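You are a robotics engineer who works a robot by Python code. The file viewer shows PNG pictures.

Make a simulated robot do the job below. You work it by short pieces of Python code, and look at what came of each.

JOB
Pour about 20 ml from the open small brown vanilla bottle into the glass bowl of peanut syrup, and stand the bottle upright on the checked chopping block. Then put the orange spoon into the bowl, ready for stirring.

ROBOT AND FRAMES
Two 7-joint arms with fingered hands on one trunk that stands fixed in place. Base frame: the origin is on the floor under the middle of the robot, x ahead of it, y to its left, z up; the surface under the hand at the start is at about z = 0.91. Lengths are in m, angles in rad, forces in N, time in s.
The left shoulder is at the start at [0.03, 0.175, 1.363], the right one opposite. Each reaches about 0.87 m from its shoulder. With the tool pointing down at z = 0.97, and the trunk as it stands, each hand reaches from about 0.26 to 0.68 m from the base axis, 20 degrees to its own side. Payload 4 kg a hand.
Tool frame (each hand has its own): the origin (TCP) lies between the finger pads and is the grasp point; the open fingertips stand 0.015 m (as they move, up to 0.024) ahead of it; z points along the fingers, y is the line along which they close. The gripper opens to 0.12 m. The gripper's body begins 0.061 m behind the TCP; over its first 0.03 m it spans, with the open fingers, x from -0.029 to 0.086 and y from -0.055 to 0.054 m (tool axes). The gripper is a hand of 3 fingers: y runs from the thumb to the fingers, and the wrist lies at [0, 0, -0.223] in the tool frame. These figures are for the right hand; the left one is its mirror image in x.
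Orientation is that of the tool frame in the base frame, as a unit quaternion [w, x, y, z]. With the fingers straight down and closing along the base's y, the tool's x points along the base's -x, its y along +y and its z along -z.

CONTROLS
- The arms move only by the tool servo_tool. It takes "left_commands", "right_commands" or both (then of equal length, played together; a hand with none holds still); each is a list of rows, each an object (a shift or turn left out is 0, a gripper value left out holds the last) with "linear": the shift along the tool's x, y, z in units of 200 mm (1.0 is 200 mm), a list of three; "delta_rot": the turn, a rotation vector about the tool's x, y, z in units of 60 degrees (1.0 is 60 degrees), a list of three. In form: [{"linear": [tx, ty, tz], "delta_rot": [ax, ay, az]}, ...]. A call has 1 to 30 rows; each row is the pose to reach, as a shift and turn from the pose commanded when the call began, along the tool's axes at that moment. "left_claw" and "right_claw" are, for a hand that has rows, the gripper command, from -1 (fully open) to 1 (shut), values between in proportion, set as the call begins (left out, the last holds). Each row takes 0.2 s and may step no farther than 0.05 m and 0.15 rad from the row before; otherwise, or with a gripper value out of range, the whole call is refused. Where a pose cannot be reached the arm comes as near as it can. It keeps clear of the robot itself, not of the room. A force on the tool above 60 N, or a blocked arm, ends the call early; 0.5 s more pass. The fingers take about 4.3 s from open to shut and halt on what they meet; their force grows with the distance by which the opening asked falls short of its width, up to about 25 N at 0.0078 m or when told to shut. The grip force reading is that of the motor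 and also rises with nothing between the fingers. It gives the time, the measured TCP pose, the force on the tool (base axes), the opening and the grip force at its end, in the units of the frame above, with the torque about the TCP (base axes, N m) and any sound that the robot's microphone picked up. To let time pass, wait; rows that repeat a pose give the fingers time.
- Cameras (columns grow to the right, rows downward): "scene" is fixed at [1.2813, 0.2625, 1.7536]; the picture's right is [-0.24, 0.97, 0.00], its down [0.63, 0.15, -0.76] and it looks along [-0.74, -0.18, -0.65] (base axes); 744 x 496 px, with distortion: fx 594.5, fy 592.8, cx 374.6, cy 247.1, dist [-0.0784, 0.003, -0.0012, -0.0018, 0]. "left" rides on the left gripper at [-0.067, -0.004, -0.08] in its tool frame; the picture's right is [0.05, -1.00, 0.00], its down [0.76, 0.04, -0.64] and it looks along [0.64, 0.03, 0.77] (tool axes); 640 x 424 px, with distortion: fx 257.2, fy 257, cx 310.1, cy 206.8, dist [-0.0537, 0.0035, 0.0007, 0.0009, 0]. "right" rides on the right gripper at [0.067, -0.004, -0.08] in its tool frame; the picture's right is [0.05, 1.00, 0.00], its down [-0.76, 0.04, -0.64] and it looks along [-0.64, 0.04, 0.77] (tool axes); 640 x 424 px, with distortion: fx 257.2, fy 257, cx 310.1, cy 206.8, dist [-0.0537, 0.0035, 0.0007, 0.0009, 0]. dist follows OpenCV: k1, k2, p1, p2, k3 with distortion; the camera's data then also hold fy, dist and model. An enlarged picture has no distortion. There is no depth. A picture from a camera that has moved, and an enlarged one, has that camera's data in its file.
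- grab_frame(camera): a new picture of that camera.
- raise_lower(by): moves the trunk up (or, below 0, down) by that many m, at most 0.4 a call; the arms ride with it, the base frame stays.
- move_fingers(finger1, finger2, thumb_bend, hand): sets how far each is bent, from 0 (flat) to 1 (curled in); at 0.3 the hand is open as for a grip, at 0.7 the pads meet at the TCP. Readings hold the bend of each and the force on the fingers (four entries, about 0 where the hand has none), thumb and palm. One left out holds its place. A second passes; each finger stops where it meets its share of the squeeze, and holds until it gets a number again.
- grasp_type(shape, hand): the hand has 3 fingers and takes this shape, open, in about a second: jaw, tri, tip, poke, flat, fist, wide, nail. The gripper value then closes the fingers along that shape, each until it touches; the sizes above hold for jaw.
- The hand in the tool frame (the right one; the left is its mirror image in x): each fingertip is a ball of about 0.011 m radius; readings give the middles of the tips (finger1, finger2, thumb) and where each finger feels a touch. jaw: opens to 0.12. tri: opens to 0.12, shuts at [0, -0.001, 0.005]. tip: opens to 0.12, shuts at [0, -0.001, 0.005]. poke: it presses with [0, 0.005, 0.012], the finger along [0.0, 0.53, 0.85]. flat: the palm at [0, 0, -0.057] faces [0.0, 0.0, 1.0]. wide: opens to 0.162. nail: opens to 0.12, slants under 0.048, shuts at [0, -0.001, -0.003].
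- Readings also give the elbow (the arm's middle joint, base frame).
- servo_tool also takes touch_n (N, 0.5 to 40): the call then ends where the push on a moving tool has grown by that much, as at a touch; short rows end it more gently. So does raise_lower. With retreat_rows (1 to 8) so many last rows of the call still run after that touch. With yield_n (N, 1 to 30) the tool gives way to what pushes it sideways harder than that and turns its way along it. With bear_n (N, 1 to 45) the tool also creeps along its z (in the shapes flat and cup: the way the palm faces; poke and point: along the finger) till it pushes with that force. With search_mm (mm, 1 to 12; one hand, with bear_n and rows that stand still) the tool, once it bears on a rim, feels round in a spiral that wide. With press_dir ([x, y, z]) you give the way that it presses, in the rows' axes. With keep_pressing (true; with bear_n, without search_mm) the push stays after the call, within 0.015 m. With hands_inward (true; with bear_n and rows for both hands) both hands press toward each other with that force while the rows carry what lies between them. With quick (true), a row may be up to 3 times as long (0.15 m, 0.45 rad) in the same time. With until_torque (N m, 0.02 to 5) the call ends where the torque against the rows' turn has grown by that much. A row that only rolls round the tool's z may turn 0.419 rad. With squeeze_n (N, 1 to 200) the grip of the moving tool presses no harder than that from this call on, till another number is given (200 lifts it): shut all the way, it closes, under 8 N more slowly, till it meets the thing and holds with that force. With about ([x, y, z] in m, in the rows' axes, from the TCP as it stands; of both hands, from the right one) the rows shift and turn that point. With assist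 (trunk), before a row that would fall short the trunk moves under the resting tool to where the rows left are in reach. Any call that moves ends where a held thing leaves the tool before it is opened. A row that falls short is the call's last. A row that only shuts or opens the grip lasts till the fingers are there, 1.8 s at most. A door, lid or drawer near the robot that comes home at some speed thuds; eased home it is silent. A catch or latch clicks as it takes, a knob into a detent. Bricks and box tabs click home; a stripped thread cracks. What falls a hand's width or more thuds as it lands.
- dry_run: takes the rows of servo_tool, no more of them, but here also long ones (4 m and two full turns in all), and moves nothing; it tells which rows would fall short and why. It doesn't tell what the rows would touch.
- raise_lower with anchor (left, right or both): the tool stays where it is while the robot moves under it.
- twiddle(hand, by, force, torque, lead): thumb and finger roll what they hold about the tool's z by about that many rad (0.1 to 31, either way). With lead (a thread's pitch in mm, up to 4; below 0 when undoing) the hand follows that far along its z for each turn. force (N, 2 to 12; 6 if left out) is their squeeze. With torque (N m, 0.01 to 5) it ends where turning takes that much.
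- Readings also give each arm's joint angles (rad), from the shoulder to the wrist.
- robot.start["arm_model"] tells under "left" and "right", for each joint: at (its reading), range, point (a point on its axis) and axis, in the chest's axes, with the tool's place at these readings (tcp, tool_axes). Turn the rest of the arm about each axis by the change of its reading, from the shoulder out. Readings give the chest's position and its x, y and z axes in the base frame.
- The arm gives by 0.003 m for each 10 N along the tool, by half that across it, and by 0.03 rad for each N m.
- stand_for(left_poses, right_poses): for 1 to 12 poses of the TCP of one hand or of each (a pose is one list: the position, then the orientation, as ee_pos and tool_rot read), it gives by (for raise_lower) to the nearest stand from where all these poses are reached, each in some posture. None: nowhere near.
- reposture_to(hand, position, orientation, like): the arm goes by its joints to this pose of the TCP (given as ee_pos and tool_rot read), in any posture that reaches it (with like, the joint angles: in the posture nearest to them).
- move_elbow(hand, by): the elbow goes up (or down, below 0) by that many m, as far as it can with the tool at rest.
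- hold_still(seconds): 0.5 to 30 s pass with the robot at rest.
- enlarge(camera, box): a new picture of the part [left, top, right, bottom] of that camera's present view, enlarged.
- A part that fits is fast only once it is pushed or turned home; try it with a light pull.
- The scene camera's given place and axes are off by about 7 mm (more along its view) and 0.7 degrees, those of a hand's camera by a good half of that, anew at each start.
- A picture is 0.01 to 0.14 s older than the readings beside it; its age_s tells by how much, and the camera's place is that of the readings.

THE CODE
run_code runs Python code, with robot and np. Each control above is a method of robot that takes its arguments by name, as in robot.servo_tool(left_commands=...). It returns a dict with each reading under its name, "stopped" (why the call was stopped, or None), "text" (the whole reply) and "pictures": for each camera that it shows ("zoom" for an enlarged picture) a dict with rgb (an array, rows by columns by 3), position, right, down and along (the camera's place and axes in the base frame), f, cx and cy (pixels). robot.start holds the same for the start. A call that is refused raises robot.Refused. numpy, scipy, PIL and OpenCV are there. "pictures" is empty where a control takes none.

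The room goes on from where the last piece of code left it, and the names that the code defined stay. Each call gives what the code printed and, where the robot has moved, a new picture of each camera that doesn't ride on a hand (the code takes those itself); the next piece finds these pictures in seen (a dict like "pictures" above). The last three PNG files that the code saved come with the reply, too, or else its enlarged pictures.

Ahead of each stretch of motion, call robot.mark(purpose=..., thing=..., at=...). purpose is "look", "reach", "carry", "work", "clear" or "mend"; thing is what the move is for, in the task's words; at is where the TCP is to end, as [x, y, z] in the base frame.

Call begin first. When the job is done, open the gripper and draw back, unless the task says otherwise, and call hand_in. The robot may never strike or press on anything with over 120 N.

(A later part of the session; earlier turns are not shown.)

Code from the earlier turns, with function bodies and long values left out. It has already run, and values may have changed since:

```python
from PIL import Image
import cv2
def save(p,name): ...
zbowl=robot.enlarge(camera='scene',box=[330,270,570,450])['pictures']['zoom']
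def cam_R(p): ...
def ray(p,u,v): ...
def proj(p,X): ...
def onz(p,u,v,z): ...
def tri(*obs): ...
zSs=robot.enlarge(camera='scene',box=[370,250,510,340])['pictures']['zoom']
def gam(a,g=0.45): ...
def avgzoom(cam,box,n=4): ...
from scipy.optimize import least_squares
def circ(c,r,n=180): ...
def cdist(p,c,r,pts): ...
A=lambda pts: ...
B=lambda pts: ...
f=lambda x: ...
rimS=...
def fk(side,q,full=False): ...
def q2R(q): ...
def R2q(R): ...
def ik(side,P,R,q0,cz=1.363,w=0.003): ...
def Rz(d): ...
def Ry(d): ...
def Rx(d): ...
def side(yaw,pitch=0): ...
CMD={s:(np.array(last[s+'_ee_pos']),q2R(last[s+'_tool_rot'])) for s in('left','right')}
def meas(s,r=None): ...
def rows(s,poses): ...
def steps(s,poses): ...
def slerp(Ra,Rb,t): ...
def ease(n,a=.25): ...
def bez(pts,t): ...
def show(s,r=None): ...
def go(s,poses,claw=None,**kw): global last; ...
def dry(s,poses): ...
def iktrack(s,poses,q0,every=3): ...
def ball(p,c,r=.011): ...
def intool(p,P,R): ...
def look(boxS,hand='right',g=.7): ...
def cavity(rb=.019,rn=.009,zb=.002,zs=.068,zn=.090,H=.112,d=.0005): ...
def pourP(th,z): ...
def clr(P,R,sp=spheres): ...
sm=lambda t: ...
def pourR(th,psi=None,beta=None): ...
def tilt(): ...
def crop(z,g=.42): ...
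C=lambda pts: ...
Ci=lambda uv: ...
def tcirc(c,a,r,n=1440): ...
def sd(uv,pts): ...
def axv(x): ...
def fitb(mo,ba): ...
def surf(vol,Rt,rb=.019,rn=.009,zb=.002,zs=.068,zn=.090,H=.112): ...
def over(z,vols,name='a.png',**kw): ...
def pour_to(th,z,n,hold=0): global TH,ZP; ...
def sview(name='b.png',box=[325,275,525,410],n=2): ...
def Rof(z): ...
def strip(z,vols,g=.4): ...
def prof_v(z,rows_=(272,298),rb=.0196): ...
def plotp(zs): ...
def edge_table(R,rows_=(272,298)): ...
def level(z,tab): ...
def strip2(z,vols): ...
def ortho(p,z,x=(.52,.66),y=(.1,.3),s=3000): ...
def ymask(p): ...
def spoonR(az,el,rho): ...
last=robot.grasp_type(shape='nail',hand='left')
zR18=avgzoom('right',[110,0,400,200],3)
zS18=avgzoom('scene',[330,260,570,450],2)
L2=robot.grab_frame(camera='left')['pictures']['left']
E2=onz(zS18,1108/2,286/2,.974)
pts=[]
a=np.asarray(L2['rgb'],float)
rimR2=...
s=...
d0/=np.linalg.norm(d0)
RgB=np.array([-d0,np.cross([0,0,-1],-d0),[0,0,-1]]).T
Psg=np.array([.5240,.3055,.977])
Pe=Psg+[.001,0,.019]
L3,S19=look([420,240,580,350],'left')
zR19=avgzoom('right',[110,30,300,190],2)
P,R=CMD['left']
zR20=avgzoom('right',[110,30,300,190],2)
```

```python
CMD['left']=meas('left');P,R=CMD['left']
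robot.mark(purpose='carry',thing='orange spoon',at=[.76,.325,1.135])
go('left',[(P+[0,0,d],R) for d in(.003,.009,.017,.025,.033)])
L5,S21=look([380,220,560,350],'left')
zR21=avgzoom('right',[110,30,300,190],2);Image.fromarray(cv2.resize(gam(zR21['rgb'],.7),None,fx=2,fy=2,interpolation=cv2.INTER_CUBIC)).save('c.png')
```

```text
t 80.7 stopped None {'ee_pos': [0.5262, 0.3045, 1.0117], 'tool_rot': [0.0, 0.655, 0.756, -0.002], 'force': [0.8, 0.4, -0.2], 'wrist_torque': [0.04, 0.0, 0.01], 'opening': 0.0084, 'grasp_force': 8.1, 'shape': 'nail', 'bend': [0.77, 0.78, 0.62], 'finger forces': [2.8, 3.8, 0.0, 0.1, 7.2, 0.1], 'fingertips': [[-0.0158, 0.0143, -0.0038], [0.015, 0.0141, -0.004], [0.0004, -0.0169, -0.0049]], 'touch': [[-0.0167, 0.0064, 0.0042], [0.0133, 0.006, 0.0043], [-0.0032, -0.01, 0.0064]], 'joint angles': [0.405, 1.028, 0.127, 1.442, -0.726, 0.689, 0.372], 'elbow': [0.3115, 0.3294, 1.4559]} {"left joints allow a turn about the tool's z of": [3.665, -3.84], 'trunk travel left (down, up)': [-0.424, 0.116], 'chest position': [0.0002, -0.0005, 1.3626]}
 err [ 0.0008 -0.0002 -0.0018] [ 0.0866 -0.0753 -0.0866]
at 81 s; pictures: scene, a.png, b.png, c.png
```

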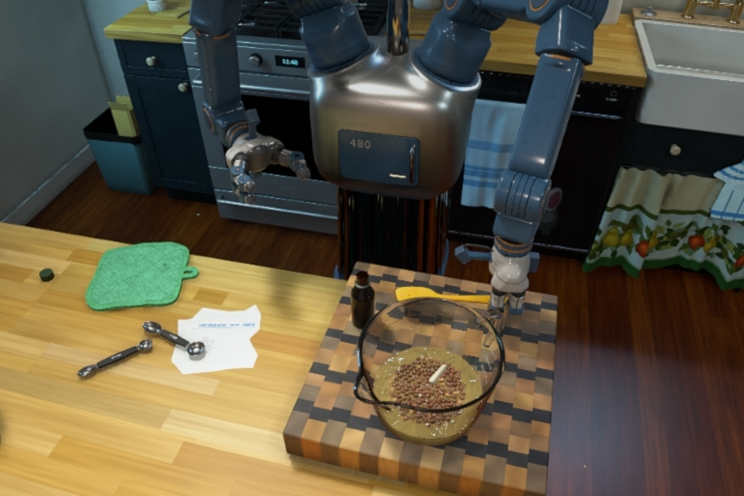

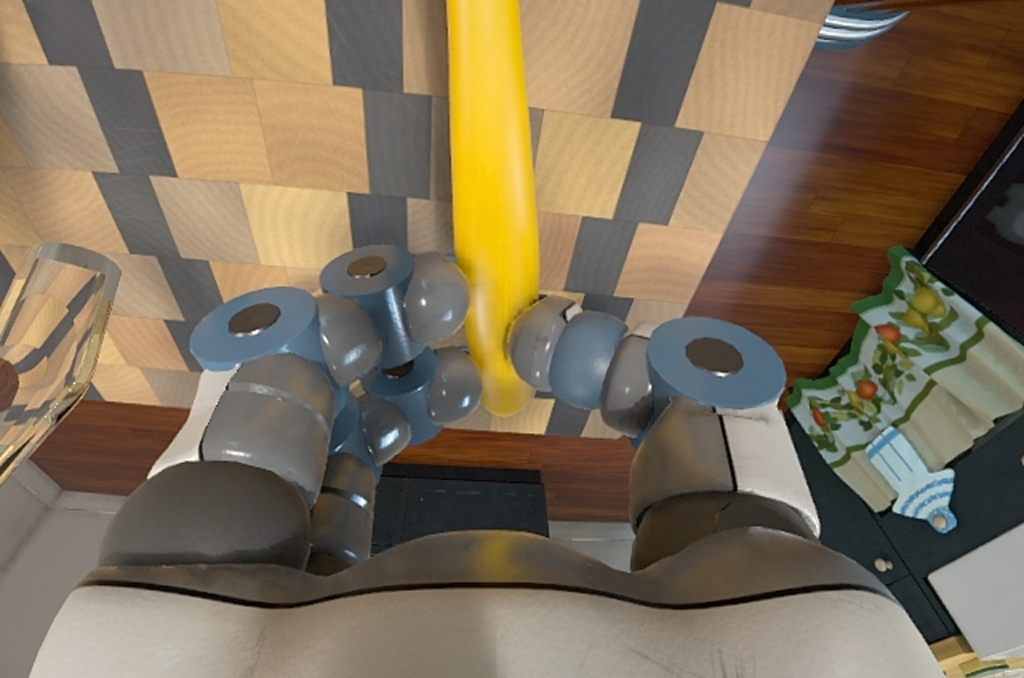

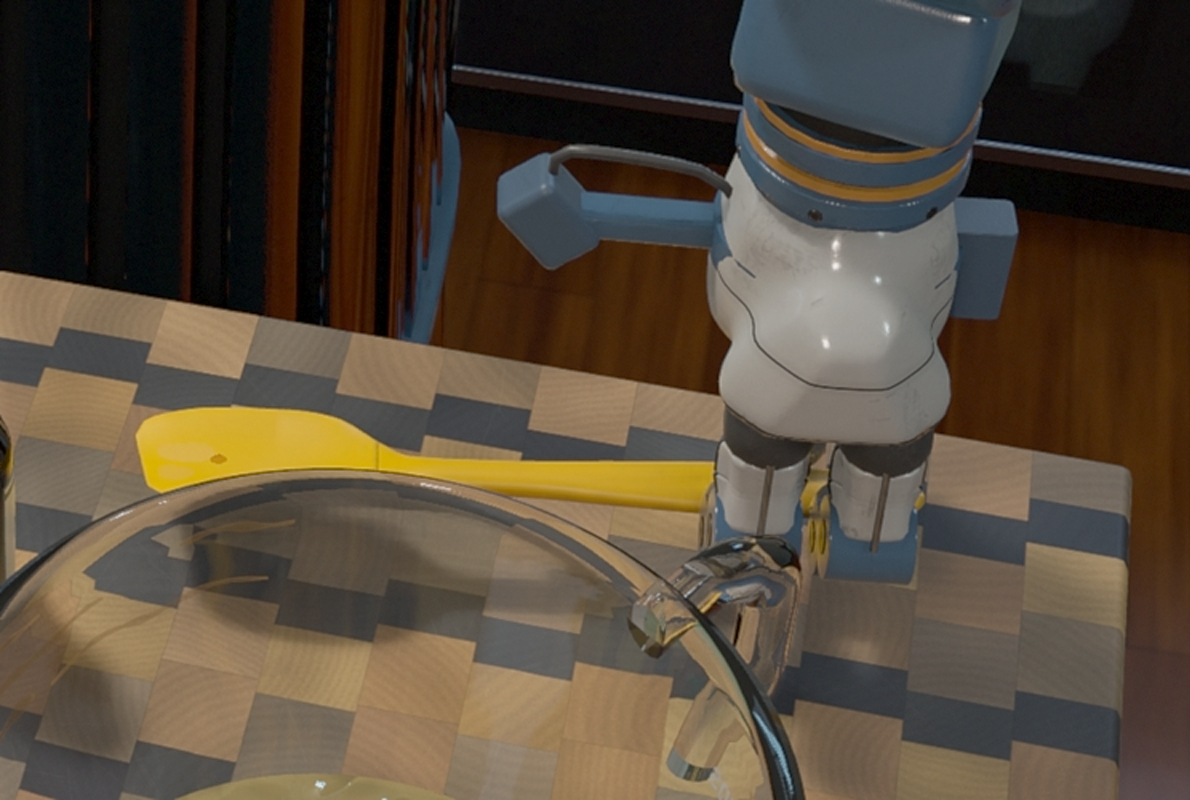

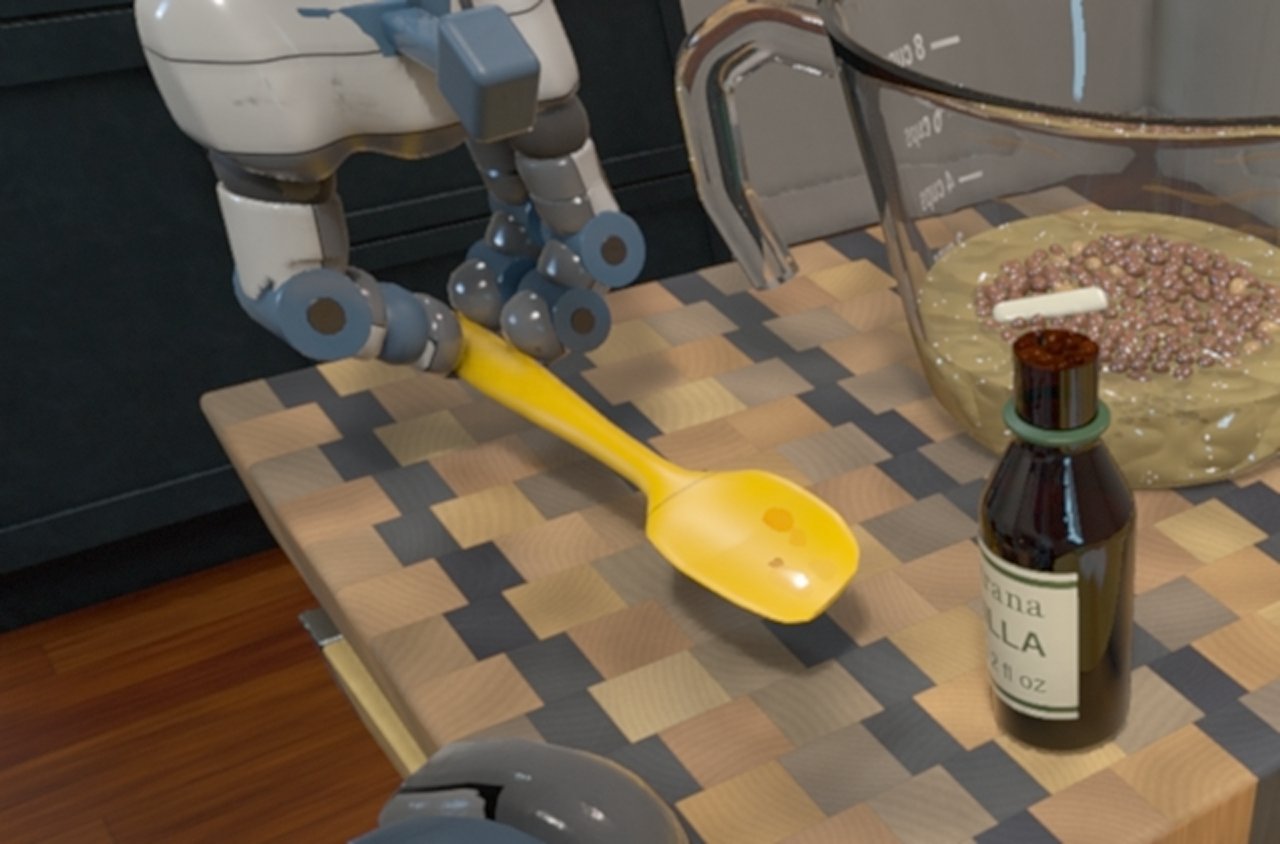

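```python
CMD['left']=meas('left');P,R=CMD['left']
pt={}
for nm,a,b in(('spot',(776,562),(219,459)),('tipnear',(812,619),(137,434)),('tipfar',(857,568),(148,487)),('neck',(648,510),(378,441))):
    X,e=tri((zR21,a[0]/2,a[1]/2),(S21,b[0]/1.6,b[1]/1.6));pt[nm]=R.T@(X-P);print(nm,pt[nm],np.round(e,4))
ro=np.radians(17);wv=np.array([0,np.cos(ro),-np.sin(ro)]);axp=lambda x:np.array([x,-.0015*(-x/.184),.004+.002*(-x/.184)])
sp_spoon=[(axp(x)+wv*w,r) for x,ws,r in[(.035,[0],.007),(.0,[-.005,.005],.006),(-.01,[-.005,.005],.006),(-.02,[-.004,.004],.006),(-.025,[-.004,.004],.006),(-.03,[-.004,.004],.006),(-.04,[-.003,.003],.006),(-.06,[0],.007),(-.08,[0],.006),(-.1,[0],.008),(-.13,[-.025,0,.025],.004),(-.155,[-.026,0,.026],.004),(-.182,[-.014,0,.014],.003)] for w in ws]
sp_hand=[([0,-.017,-.005],.013),([0,-.029,-.005],.013),([0,-.042,-.01],.014),([0,-.056,-.018],.017),([0,-.045,-.05],.016),([-.015,.015,-.004],.013),([-.015,.028,-.003],.013),([-.017,.04,-.008],.014),([-.017,.05,-.028],.016),([0,-.028,-.08],.03),([0,.028,-.08],.03),([-.075,0,-.085],.02),([0,0,-.14],.04),([0,0,-.22],.055)]
rimpts=np.vstack([circ([.738,.2134,z],r,240) for z,r in((1.101,.102),(1.08,.098),(1.06,.095),(1.04,.092),(1.02,.088))]+[np.array([[.738+r*np.cos(2.48),.2134+r*np.sin(2.48),z] for r,z in((.12,1.095),(.135,1.095),(.15,1.085),(.152,1.07),(.145,1.04),(.135,1.015))])]+[circ([.594,.073,z],r,20) for z,r in((1.08,.01),(1.06,.012),(1.04,.02),(1.01,.02))])
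AZ,EL,RHO=65,55,21
Rf,u=spoonR(AZ,EL,RHO);Rf=Rf@Rz(180)
tip_t=axp(-.184)
for r0 in(-.006,-.003,0,.003):
    Pf=np.array([.738,.2134,.982])+r0*u-Rf@tip_t;print(r0,Pf,clr(Pf,Rf,sp_spoon),clr(Pf,Rf,sp_hand))
Pf=np.array([.738,.2134,.982])-.001*u-Rf@tip_t
Pe=Pf+[0,0,.05]+.012*u
path5=[]
for i,t in enumerate(ease(30,.22)):
    uu=(i+1)/30
    path5.append((bez([P,P+[-.01,0,.19],[.60,.33,1.29],Pe+[0,.01,.10],Pe],t),slerp(R,Rf,sm((uu-.22)/.72))))
print([float(round(clr(*p,sp_spoon),3)) for p in path5]);print([float(round(clr(*p,sp_hand),3)) for p in path5])
iktrack('left',path5+[(Pf,Rf)],last['left_joint angles'],4)
_=dry('left',path5[1:]+[(Pf,Rf)])
```

```text
spot [-0.1586 -0.004   0.0087] [0.0005 0.0005]
tipnear [-0.184  -0.0129  0.0107] [0.0015 0.0015]
tipfar [-0.1785  0.0102  0.0078] [0.0005 0.0005]
neck [-0.1123 -0.0151  0.0075] [0.0001 0.0001]
-0.006 [0.7773 0.2994 1.1362] 0.009813817603529782 0.014445101785265844
-0.003 [0.7785 0.3021 1.1362] 0.0074017716642380705 0.015258339131991944
0 [0.7798 0.3048 1.1362] 0.004960574532174312 0.015778161582376615
0.003 [0.7811 0.3075 1.1362] 0.0023760637301721375 0.01436358007198368
[0.034, 0.036, 0.035, 0.036, 0.043, 0.045, 0.054, 0.063, 0.07, 0.079, 0.086, 0.091, 0.092, 0.089, 0.081, 0.071, 0.06, 0.049, 0.042, 0.04, 0.046, 0.053, 0.052, 0.046, 0.042, 0.036, 0.033, 0.029, 0.027, 0.027]
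[0.026, 0.027, 0.023, 0.023, 0.024, 0.033, 0.042, 0.054, 0.067, 0.081, 0.093, 0.104, 0.116, 0.123, 0.129, 0.133, 0.136, 0.137, 0.137, 0.134, 0.129, 0.122, 0.113, 0.102, 0.091, 0.081, 0.073, 0.066, 0.063, 0.061]
0 [0.526 0.305 1.014] [ 0.4   1.03  0.13  1.44 -0.72  0.69  0.37] 0.0 wrist [0.53 0.31 1.24] elb [0.31 0.33 1.46]
4 [0.527 0.305 1.069] [ 0.39  0.91  0.16  1.49 -0.69  0.77  0.35] 0.0 wrist [0.53 0.31 1.29] elb [0.29 0.33 1.49]
8 [0.549 0.311 1.161] [ 0.35  0.78  0.21  1.42 -0.65  0.96  0.29] 0.0 wrist [0.55 0.3  1.38] elb [0.28 0.32 1.53]
12 [0.6   0.317 1.224] [ 0.24  0.78  0.19  1.26 -0.76  1.06  0.23] 0.0 wrist [0.57 0.28 1.44] elb [0.28 0.3  1.54]
16 [0.667 0.321 1.254] [ 0.12  0.87  0.12  1.09 -0.97  1.02  0.17] 0.0 wrist [0.6  0.24 1.45] elb [0.31 0.27 1.53]
20 [0.734 0.322 1.25 ] [ 0.04  1.02  0.02  0.94 -1.2   0.87  0.15] 0.0 wrist [0.63 0.21 1.41] elb [0.33 0.23 1.49]
24 [0.778 0.318 1.215] [ 0.    1.18 -0.11  0.84 -1.41  0.7   0.26] 0.0 wrist [0.64 0.2  1.34] elb [0.35 0.21 1.45]
28 [0.784 0.315 1.188] [-0.01  1.25 -0.18  0.84 -1.52  0.64  0.38] 0.0 wrist [0.64 0.19 1.31] elb [0.36 0.2  1.43]
30 [0.779 0.304 1.136] [-0.01  1.34 -0.22  0.83 -1.58  0.63  0.51] 0.0 wrist [0.63 0.18 1.26] elb [0.36 0.19 1.4 ]
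(np.float64(0.051419840528729804), 0.08676038167852614) every row is in reach
left fingertips at the last pose, as now bent (base frame): [[0.782, 0.286, 1.129], [0.789, 0.301, 1.154], [0.763, 0.313, 1.137]]
at 81 s; pictures: scene
```

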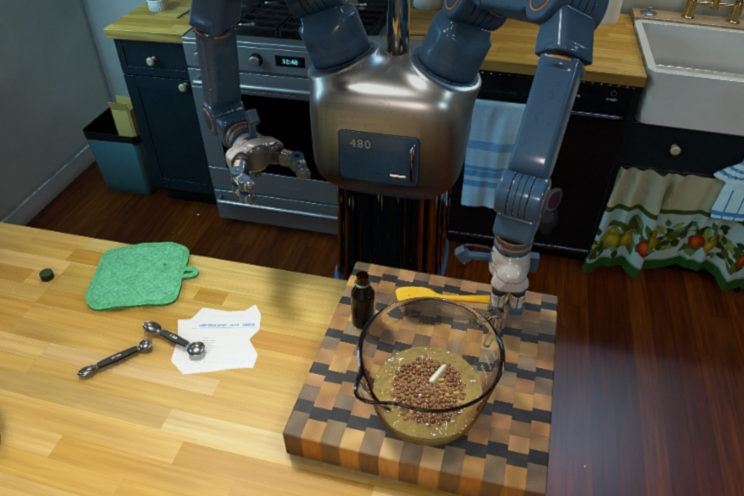

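```python
axp=lambda x:np.array([x,-.0015*(-x/.184),.0045+.0045*(-x/.184)])
sp_spoon=[(axp(x)+wv*w,r) for x,ws,r in[(.035,[0],.007),(.0,[-.005,.005],.006),(-.01,[-.005,.005],.006),(-.02,[-.004,.004],.006),(-.025,[-.004,.004],.006),(-.03,[-.004,.004],.006),(-.04,[-.003,.003],.006),(-.06,[0],.007),(-.08,[0],.006),(-.1,[0],.008),(-.13,[-.025,0,.025],.004),(-.155,[-.026,0,.026],.004),(-.182,[-.014,0,.014],.003)] for w in ws]
tip_t=axp(-.184)
robot.mark(purpose='carry',thing='orange spoon',at=[float(v) for v in Pf])
go('left',path5)
def look3():
    a,b=look([330,230,600,450],'left')
    c=avgzoom('right',[190,0,420,150],2);Image.fromarray(cv2.resize(gam(c['rgb'],.7),None,fx=2,fy=2,interpolation=cv2.INTER_CUBIC)).save('c.png');return a,b,c
L6,S22,zR22=look3()
P,R=meas('left');print(P+R@tip_t,proj(zR22,P+R@tip_t)*2,proj(S22,P+R@tip_t)*1.6)
```

```text
t 87.5 stopped None {'ee_pos': [0.7834, 0.3163, 1.1861], 'tool_rot': [-0.109, 0.779, 0.4, 0.47], 'force': [-0.8, -0.3, -0.3], 'wrist_torque': [0.0, -0.01, -0.01], 'opening': 0.0087, 'grasp_force': 7.8, 'shape': 'nail', 'bend': [0.78, 0.78, 0.62], 'finger forces': [3.7, 2.8, 0.0, 0.0, 6.2, 0.1], 'fingertips': [[-0.0153, 0.0139, -0.0042], [0.015, 0.0141, -0.004], [0.0004, -0.0169, -0.0049]], 'touch': [[-0.0159, 0.0061, 0.0024], [0.0134, 0.0063, 0.0042], [-0.0038, -0.0111, 0.0059]], 'joint angles': [-0.007, 1.237, -0.169, 0.862, -1.536, 0.649, 0.407], 'elbow': [0.3541, 0.2042, 1.4306]} {"left joints allow a turn about the tool's z of": [3.316, -2.618], 'trunk travel left (down, up)': [-0.424, 0.116], 'chest position': [0.0004, -0.0006, 1.3628]}
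 err [-0.001   0.0015 -0.0001] [ 0.0298 -0.0828  0.3641]
[0.7443 0.2263 1.0301] [[598.4609 390.8073]] [[484.8943 552.8455]]
at 88 s; pictures: scene, a.png, b.png, c.png
```

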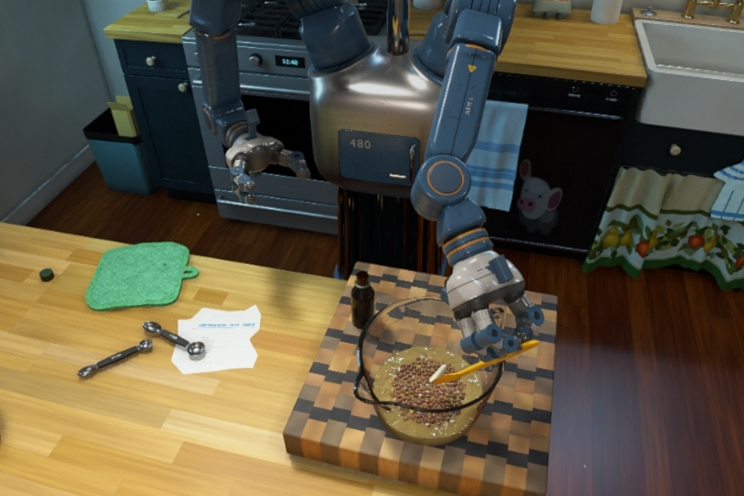

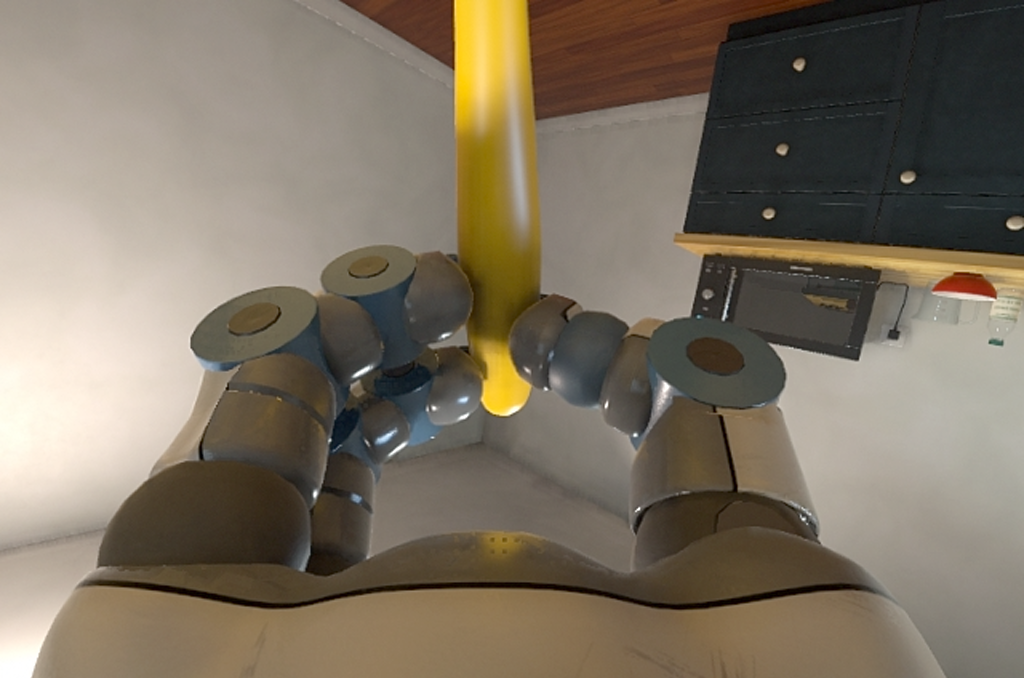

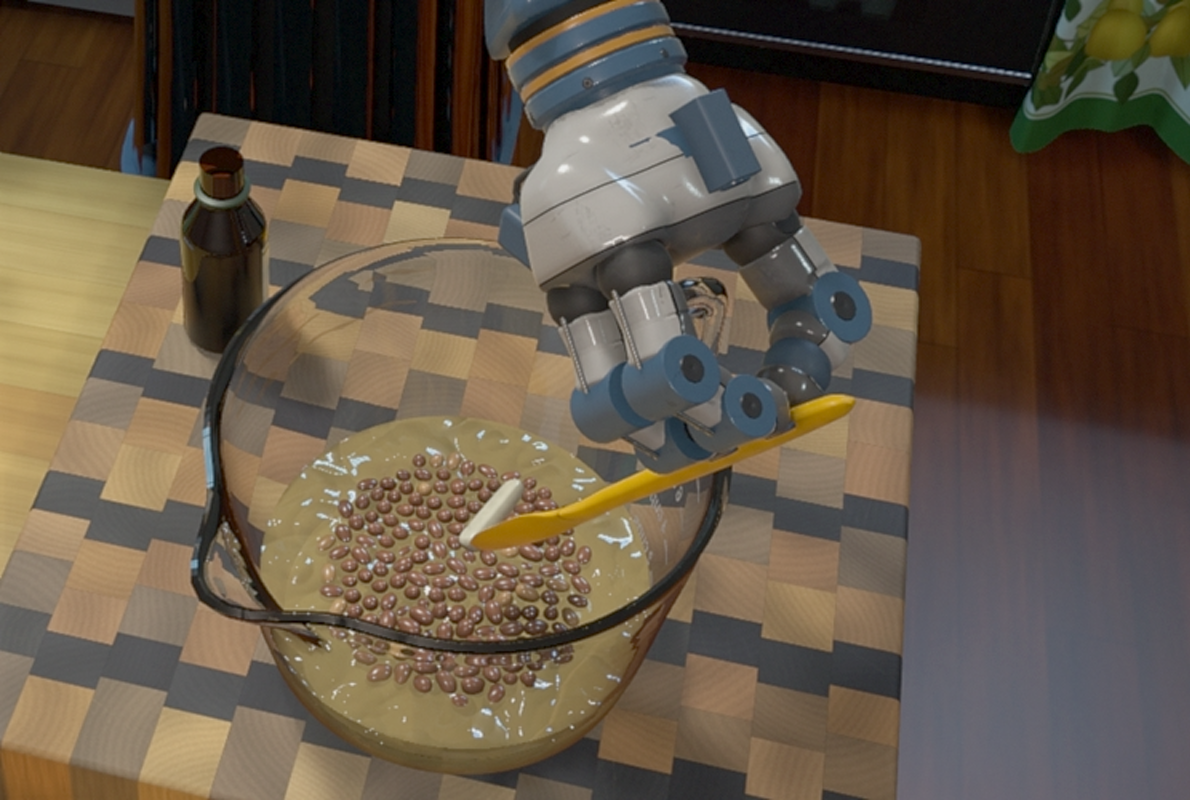

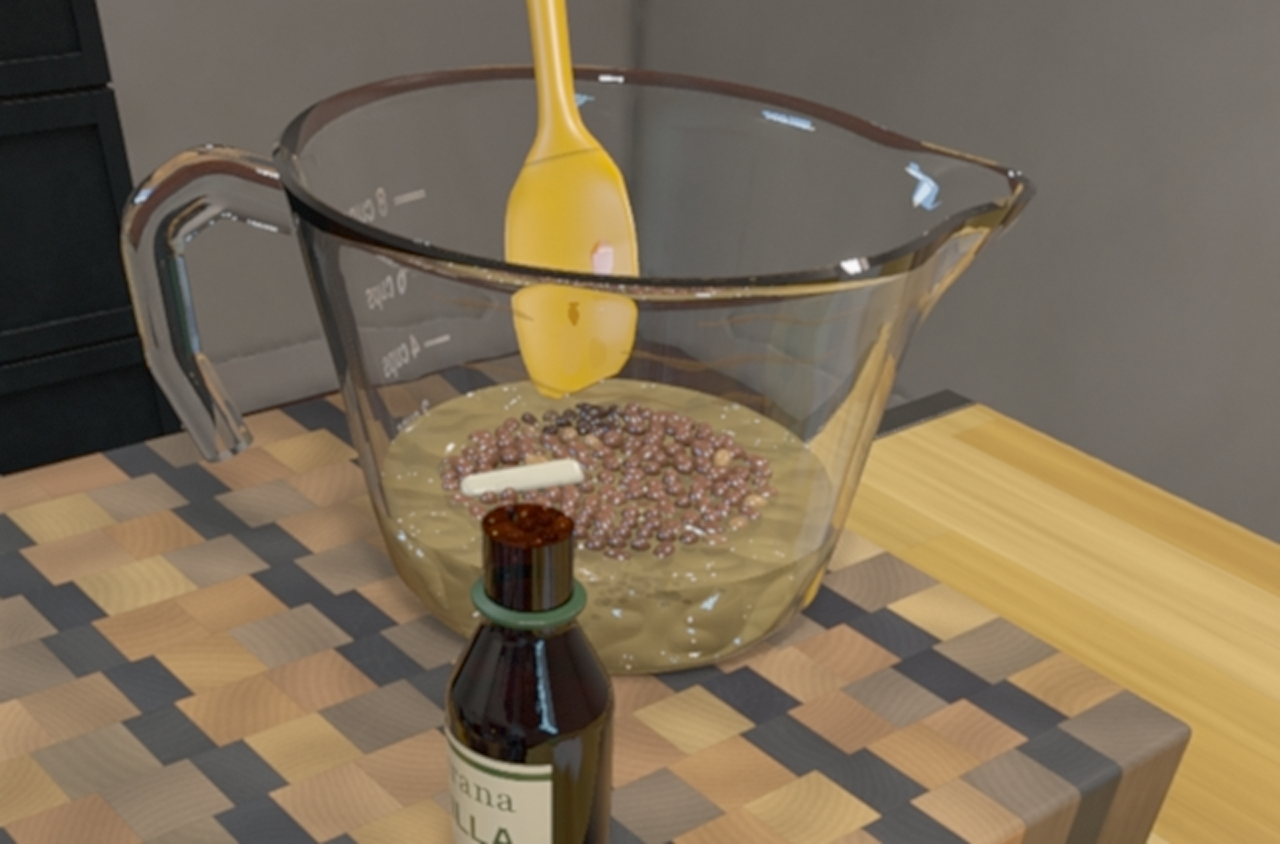

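```python
axp=lambda x:np.array([x,-.0005-.006*(-x/.184),.0045+.0035*(-x/.184)])
sp_spoon=[(axp(x)+wv*w,r) for x,ws,r in[(.0,[-.005,.005],.006),(-.01,[-.005,.005],.006),(-.02,[-.004,.004],.006),(-.025,[-.004,.004],.006),(-.03,[-.004,.004],.006),(-.035,[-.003,.003],.006),(-.04,[-.003,.003],.006),(-.06,[0],.007)] for w in ws]
tip_t=axp(-.184)
CMD['left']=meas('left');P,R=CMD['left']
Pd=P+[0,0,-.049]-.0115*u
print(clr(Pd,R,sp_spoon),clr(Pd,R,sp_hand),Pd+R@(tip_t-.014*wv))
go('left',[(bez([P,Pd+[0,0,.015],Pd],t),R) for t in (.08,.22,.38,.54,.68,.79,.87,.93,.97,1.)],touch_n=1.8)
L7,S23,zR23=look3()
```

```text
0.003758595695211449 0.01636721412881204 [0.7281 0.2297 0.9757]
t 90.4 stopped None {'ee_pos': [0.7786, 0.3057, 1.1386], 'tool_rot': [-0.109, 0.78, 0.4, 0.47], 'force': [0.0, 0.7, -1.4], 'wrist_torque': [0.0, 0.01, -0.03], 'opening': 0.0087, 'grasp_force': 8.2, 'shape': 'nail', 'bend': [0.78, 0.78, 0.62], 'finger forces': [3.7, 2.8, 0.0, 0.0, 6.3, 0.1], 'fingertips': [[-0.0153, 0.0139, -0.0042], [0.015, 0.0141, -0.004], [0.0004, -0.0169, -0.0049]], 'touch': [[-0.016, 0.0059, 0.0027], [0.0132, 0.0053, 0.0037], [-0.004, -0.0104, 0.0056]], 'joint angles': [-0.012, 1.326, -0.218, 0.852, -1.592, 0.628, 0.532], 'elbow': [0.3637, 0.1946, 1.406]} {"left joints allow a turn about the tool's z of": [3.491, -2.443], 'trunk travel left (down, up)': [-0.424, 0.116], 'chest position': [0.0004, -0.0004, 1.3628]}
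 err [ 0.0001 -0.0002  0.0015] [-0.0125  0.0538 -0.0458]
at 91 s; pictures: scene, a.png, b.png, c.png
```

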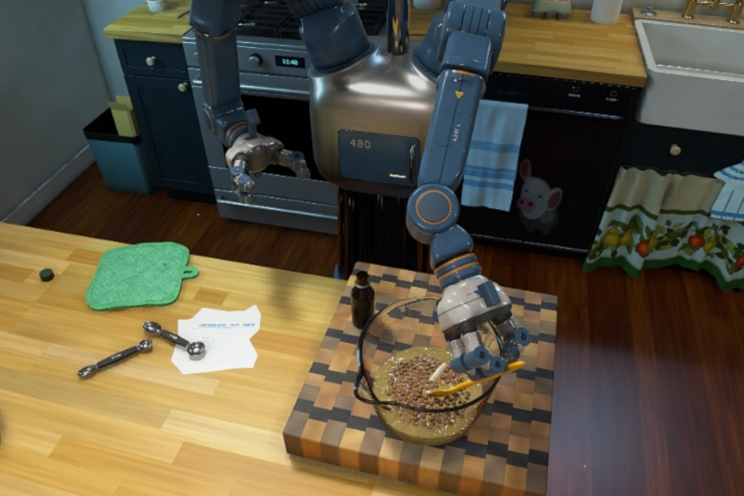

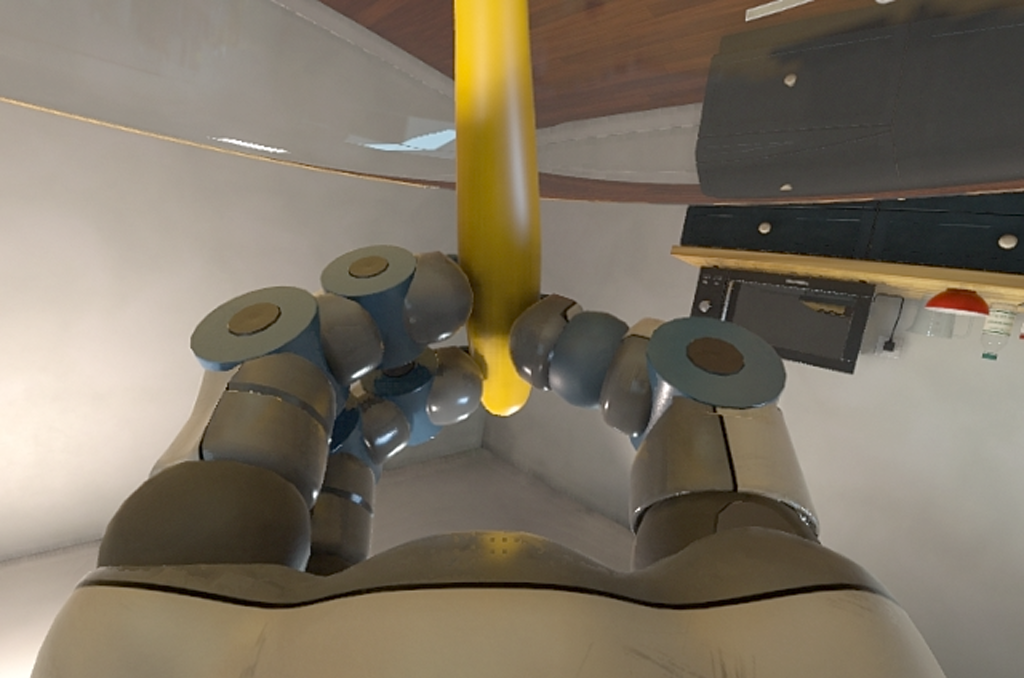

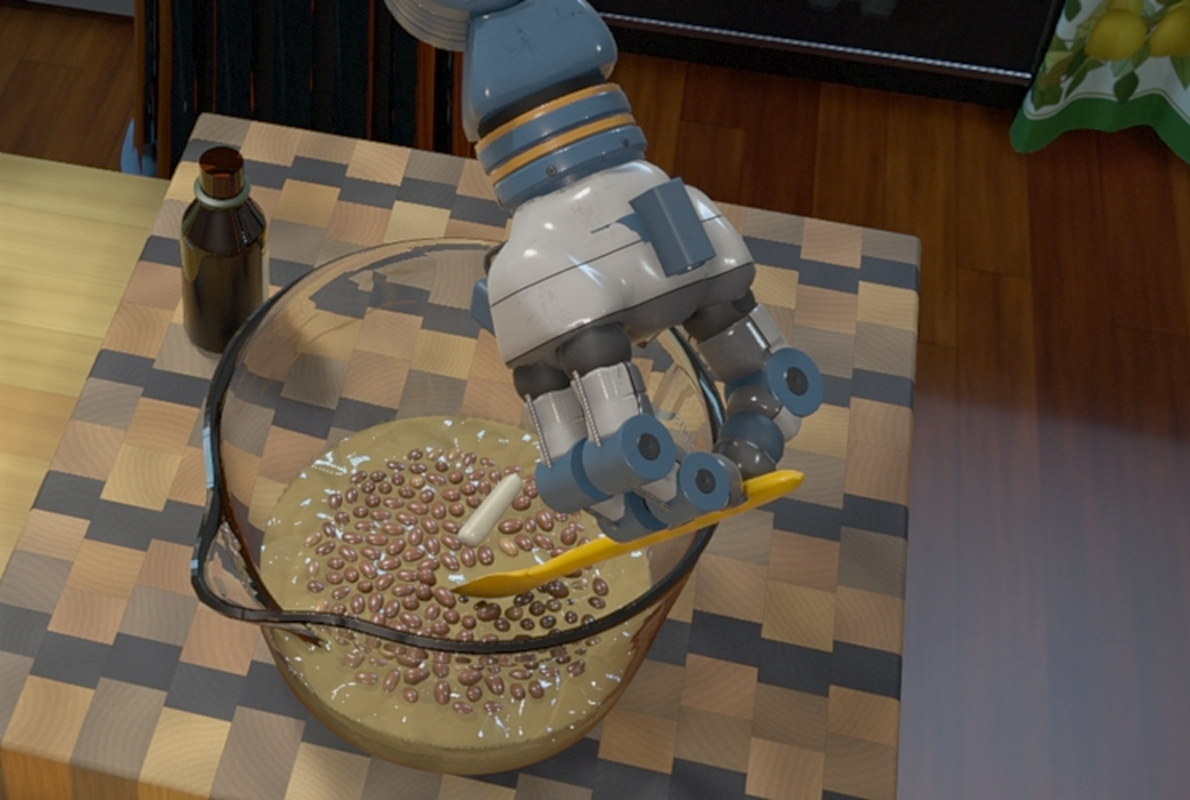

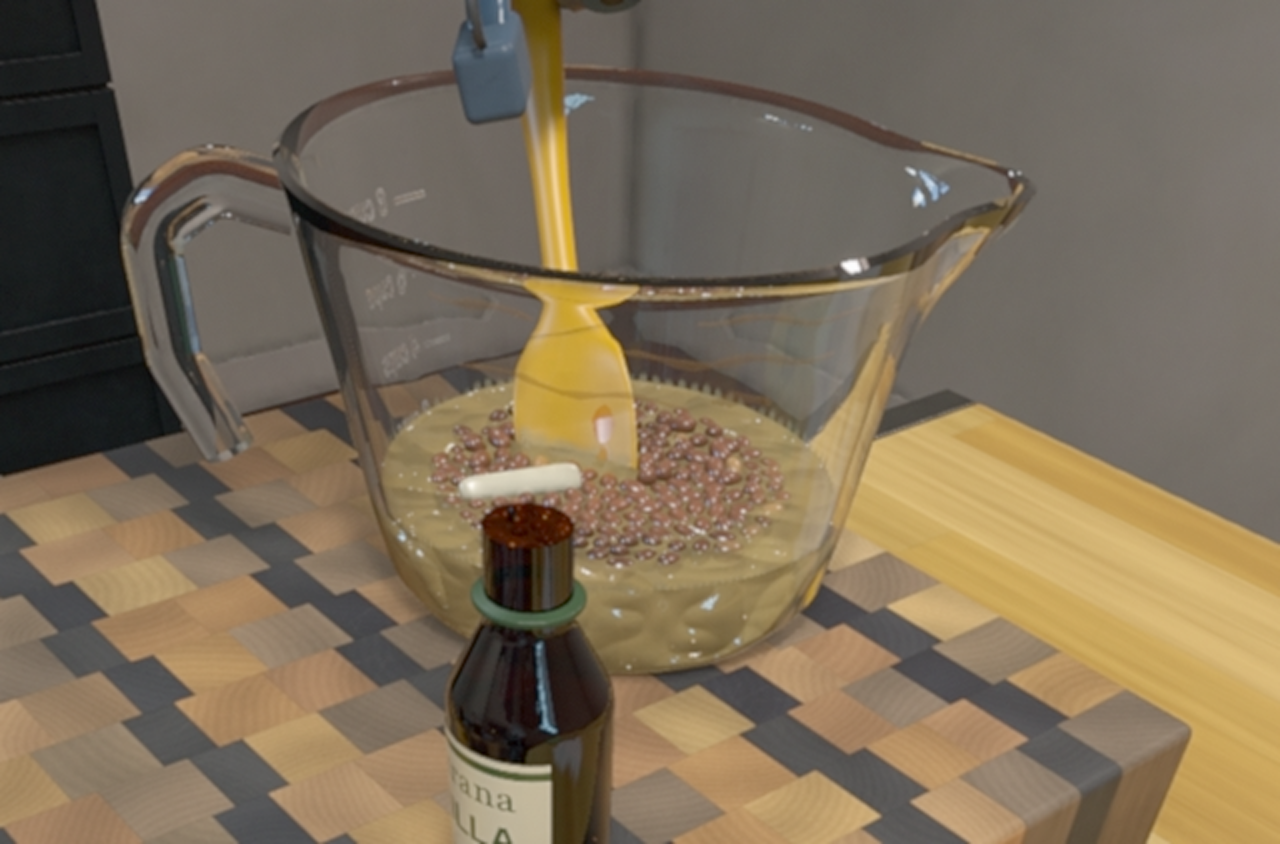

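```python
CMD['left']=meas('left');P,R=CMD['left']
dv=np.array([0,0,-.0045])+.0015*u
go('left',[(P+dv*t,R) for t in (.3,.6,.8,1.)],touch_n=1.5)
L8,S24,zR24=look3()
```

```text
t 91.9 stopped stopped in row 3 (left hand): the force on the tool changed by as much as was asked; the commanded pose now lies on the row's line, as far along as the tool got {'ee_pos': [0.7779, 0.3062, 1.1373], 'tool_rot': [-0.109, 0.78, 0.4, 0.47], 'force': [0.4, -0.2, 1.2], 'wrist_torque': [0.01, 0.02, -0.02], 'opening': 0.008, 'grasp_force': 7.8, 'shape': 'nail', 'bend': [0.77, 0.78, 0.62], 'finger forces': [4.2, 2.5, 0.1, 0.0, 6.4, 0.0], 'fingertips': [[-0.0147, 0.0144, -0.0023], [0.015, 0.0141, -0.004], [0.0004, -0.0169, -0.0049]], 'touch': [[-0.0153, 0.007, 0.0021], [0.0102, 0.0066, 0.0044], [-0.0026, -0.0095, 0.0064]], 'joint angles': [-0.01, 1.33, -0.218, 0.848, -1.588, 0.627, 0.531], 'elbow': [0.3608, 0.1949, 1.4068]} {"left joints allow a turn about the tool's z of": [3.491, -2.443], 'trunk travel left (down, up)': [-0.424, 0.116], 'chest position': [0.0003, -0.0005, 1.3628], 'stopped in row 3 (left hand)': "the force on the tool changed by as much as was asked; the commanded pose now lies on the row's line, as far along as the tool got"}
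 err [0. 0. 0.] [0. 0. 0.]
at 92 s; pictures: scene, a.png, b.png, c.png
```

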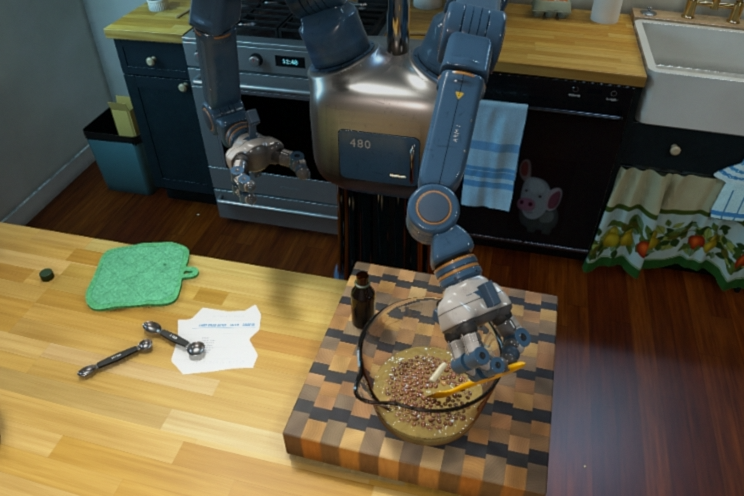

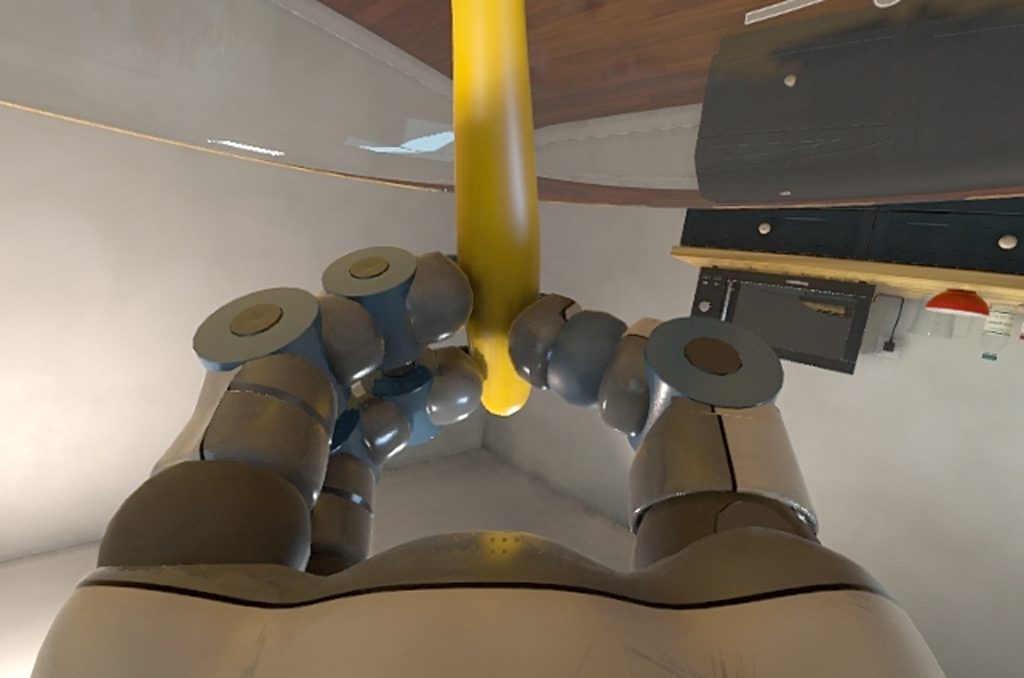

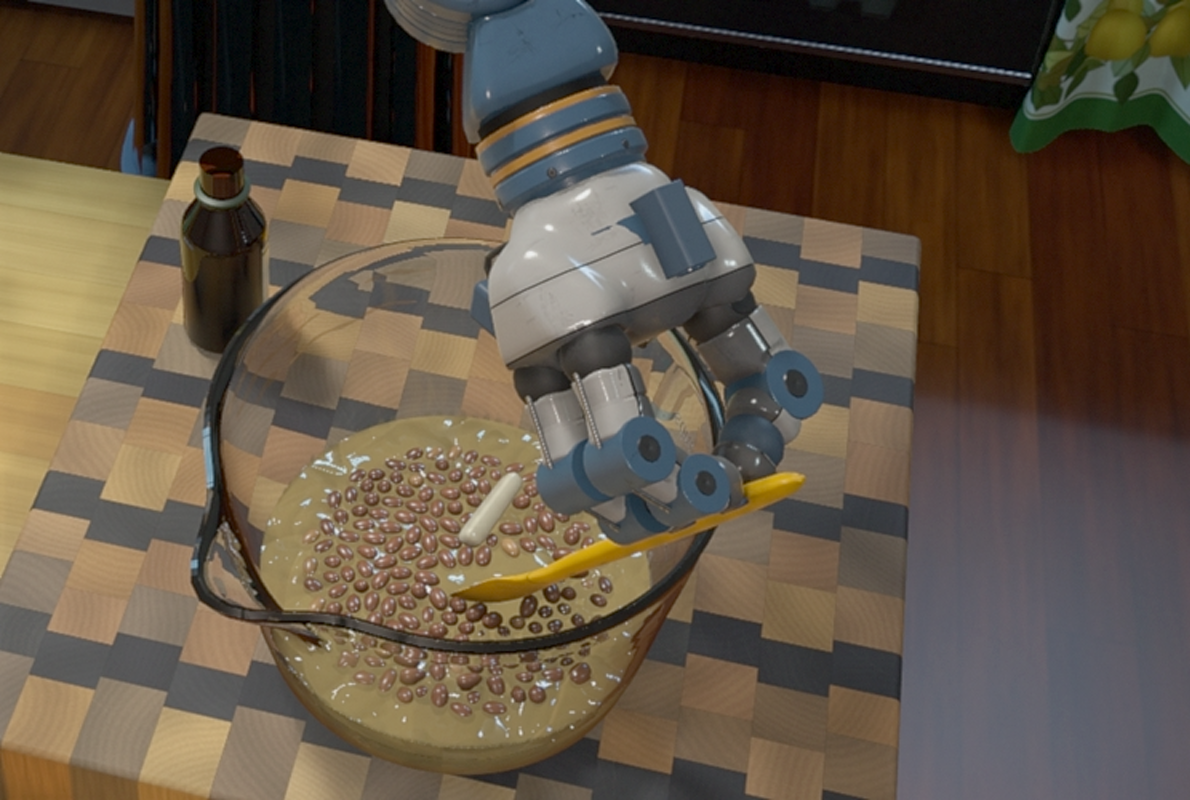

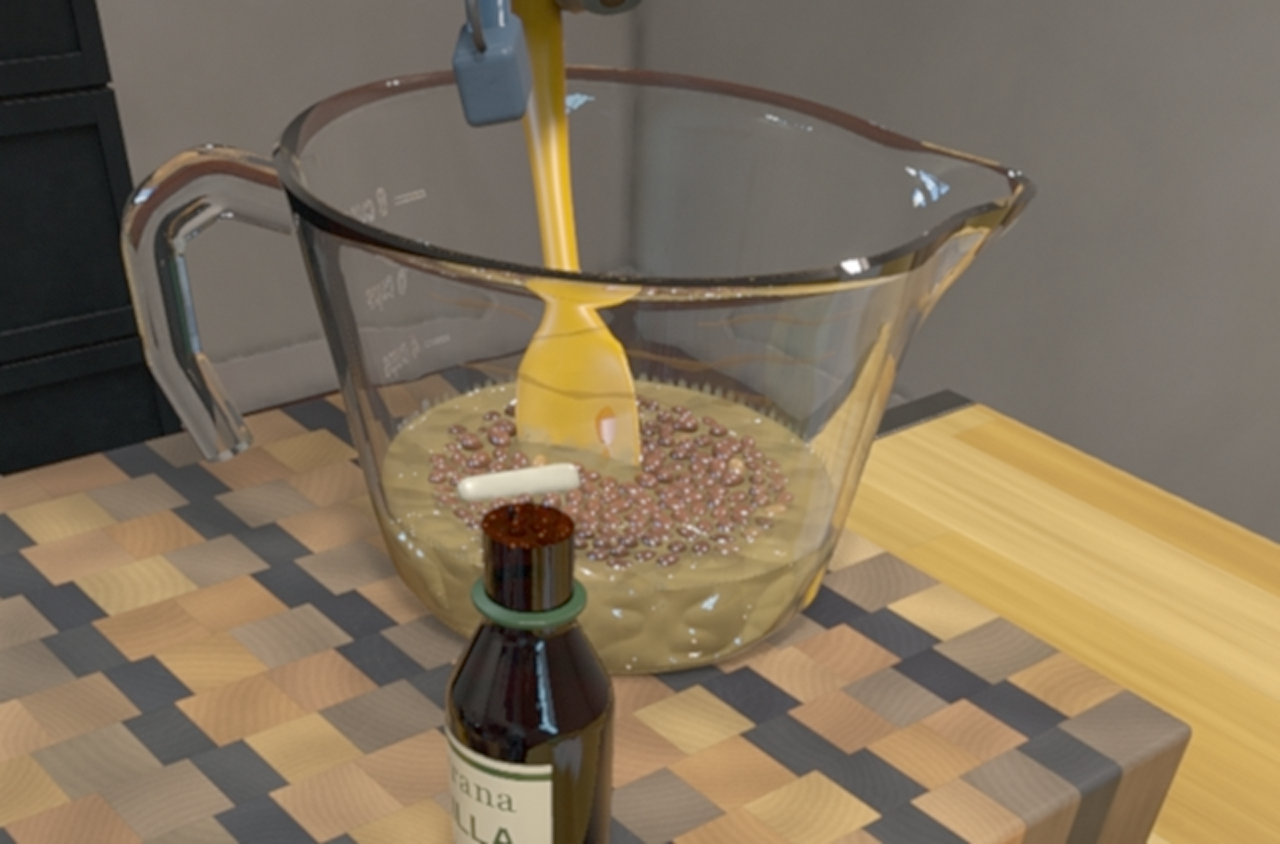

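```python
P,R=CMD['left']
Pout=np.array([.60,.36,1.27])
robot.mark(purpose='clear',thing='orange spoon',at=[float(v) for v in Pout])
go('left',[(P,R)],claw=.36)
L9,S25,zR25=look3()
```

```text
t 93.4 stopped None {'ee_pos': [0.778, 0.3062, 1.1374], 'tool_rot': [-0.109, 0.779, 0.4, 0.47], 'force': [0.5, 0.6, 0.9], 'mean force': [-0.06, 0.2, 0.15], 'wrist_torque': [0.01, 0.01, 0.02], 'opening': 0.0387, 'grasp_force': 0.0, 'shape': 'nail', 'bend': [0.62, 0.62, 0.5], 'finger forces': [0.0, 0.1, 0.0, 0.0, 0.0, 0.1], 'fingertips': [[-0.0157, 0.0303, -0.004], [0.015, 0.0288, -0.0039], [-0.0001, -0.031, -0.0051]], 'joint angles': [-0.01, 1.33, -0.218, 0.846, -1.59, 0.627, 0.531], 'elbow': [0.3608, 0.1949, 1.4068]} {"left joints allow a turn about the tool's z of": [3.491, -2.443], 'trunk travel left (down, up)': [-0.424, 0.116], 'chest position': [0.0003, -0.0005, 1.3628]}
 err [0.0001 0.     0.0001] [ 0.0125 -0.0538  0.0458]
at 93 s; pictures: scene, a.png, b.png, c.png
```

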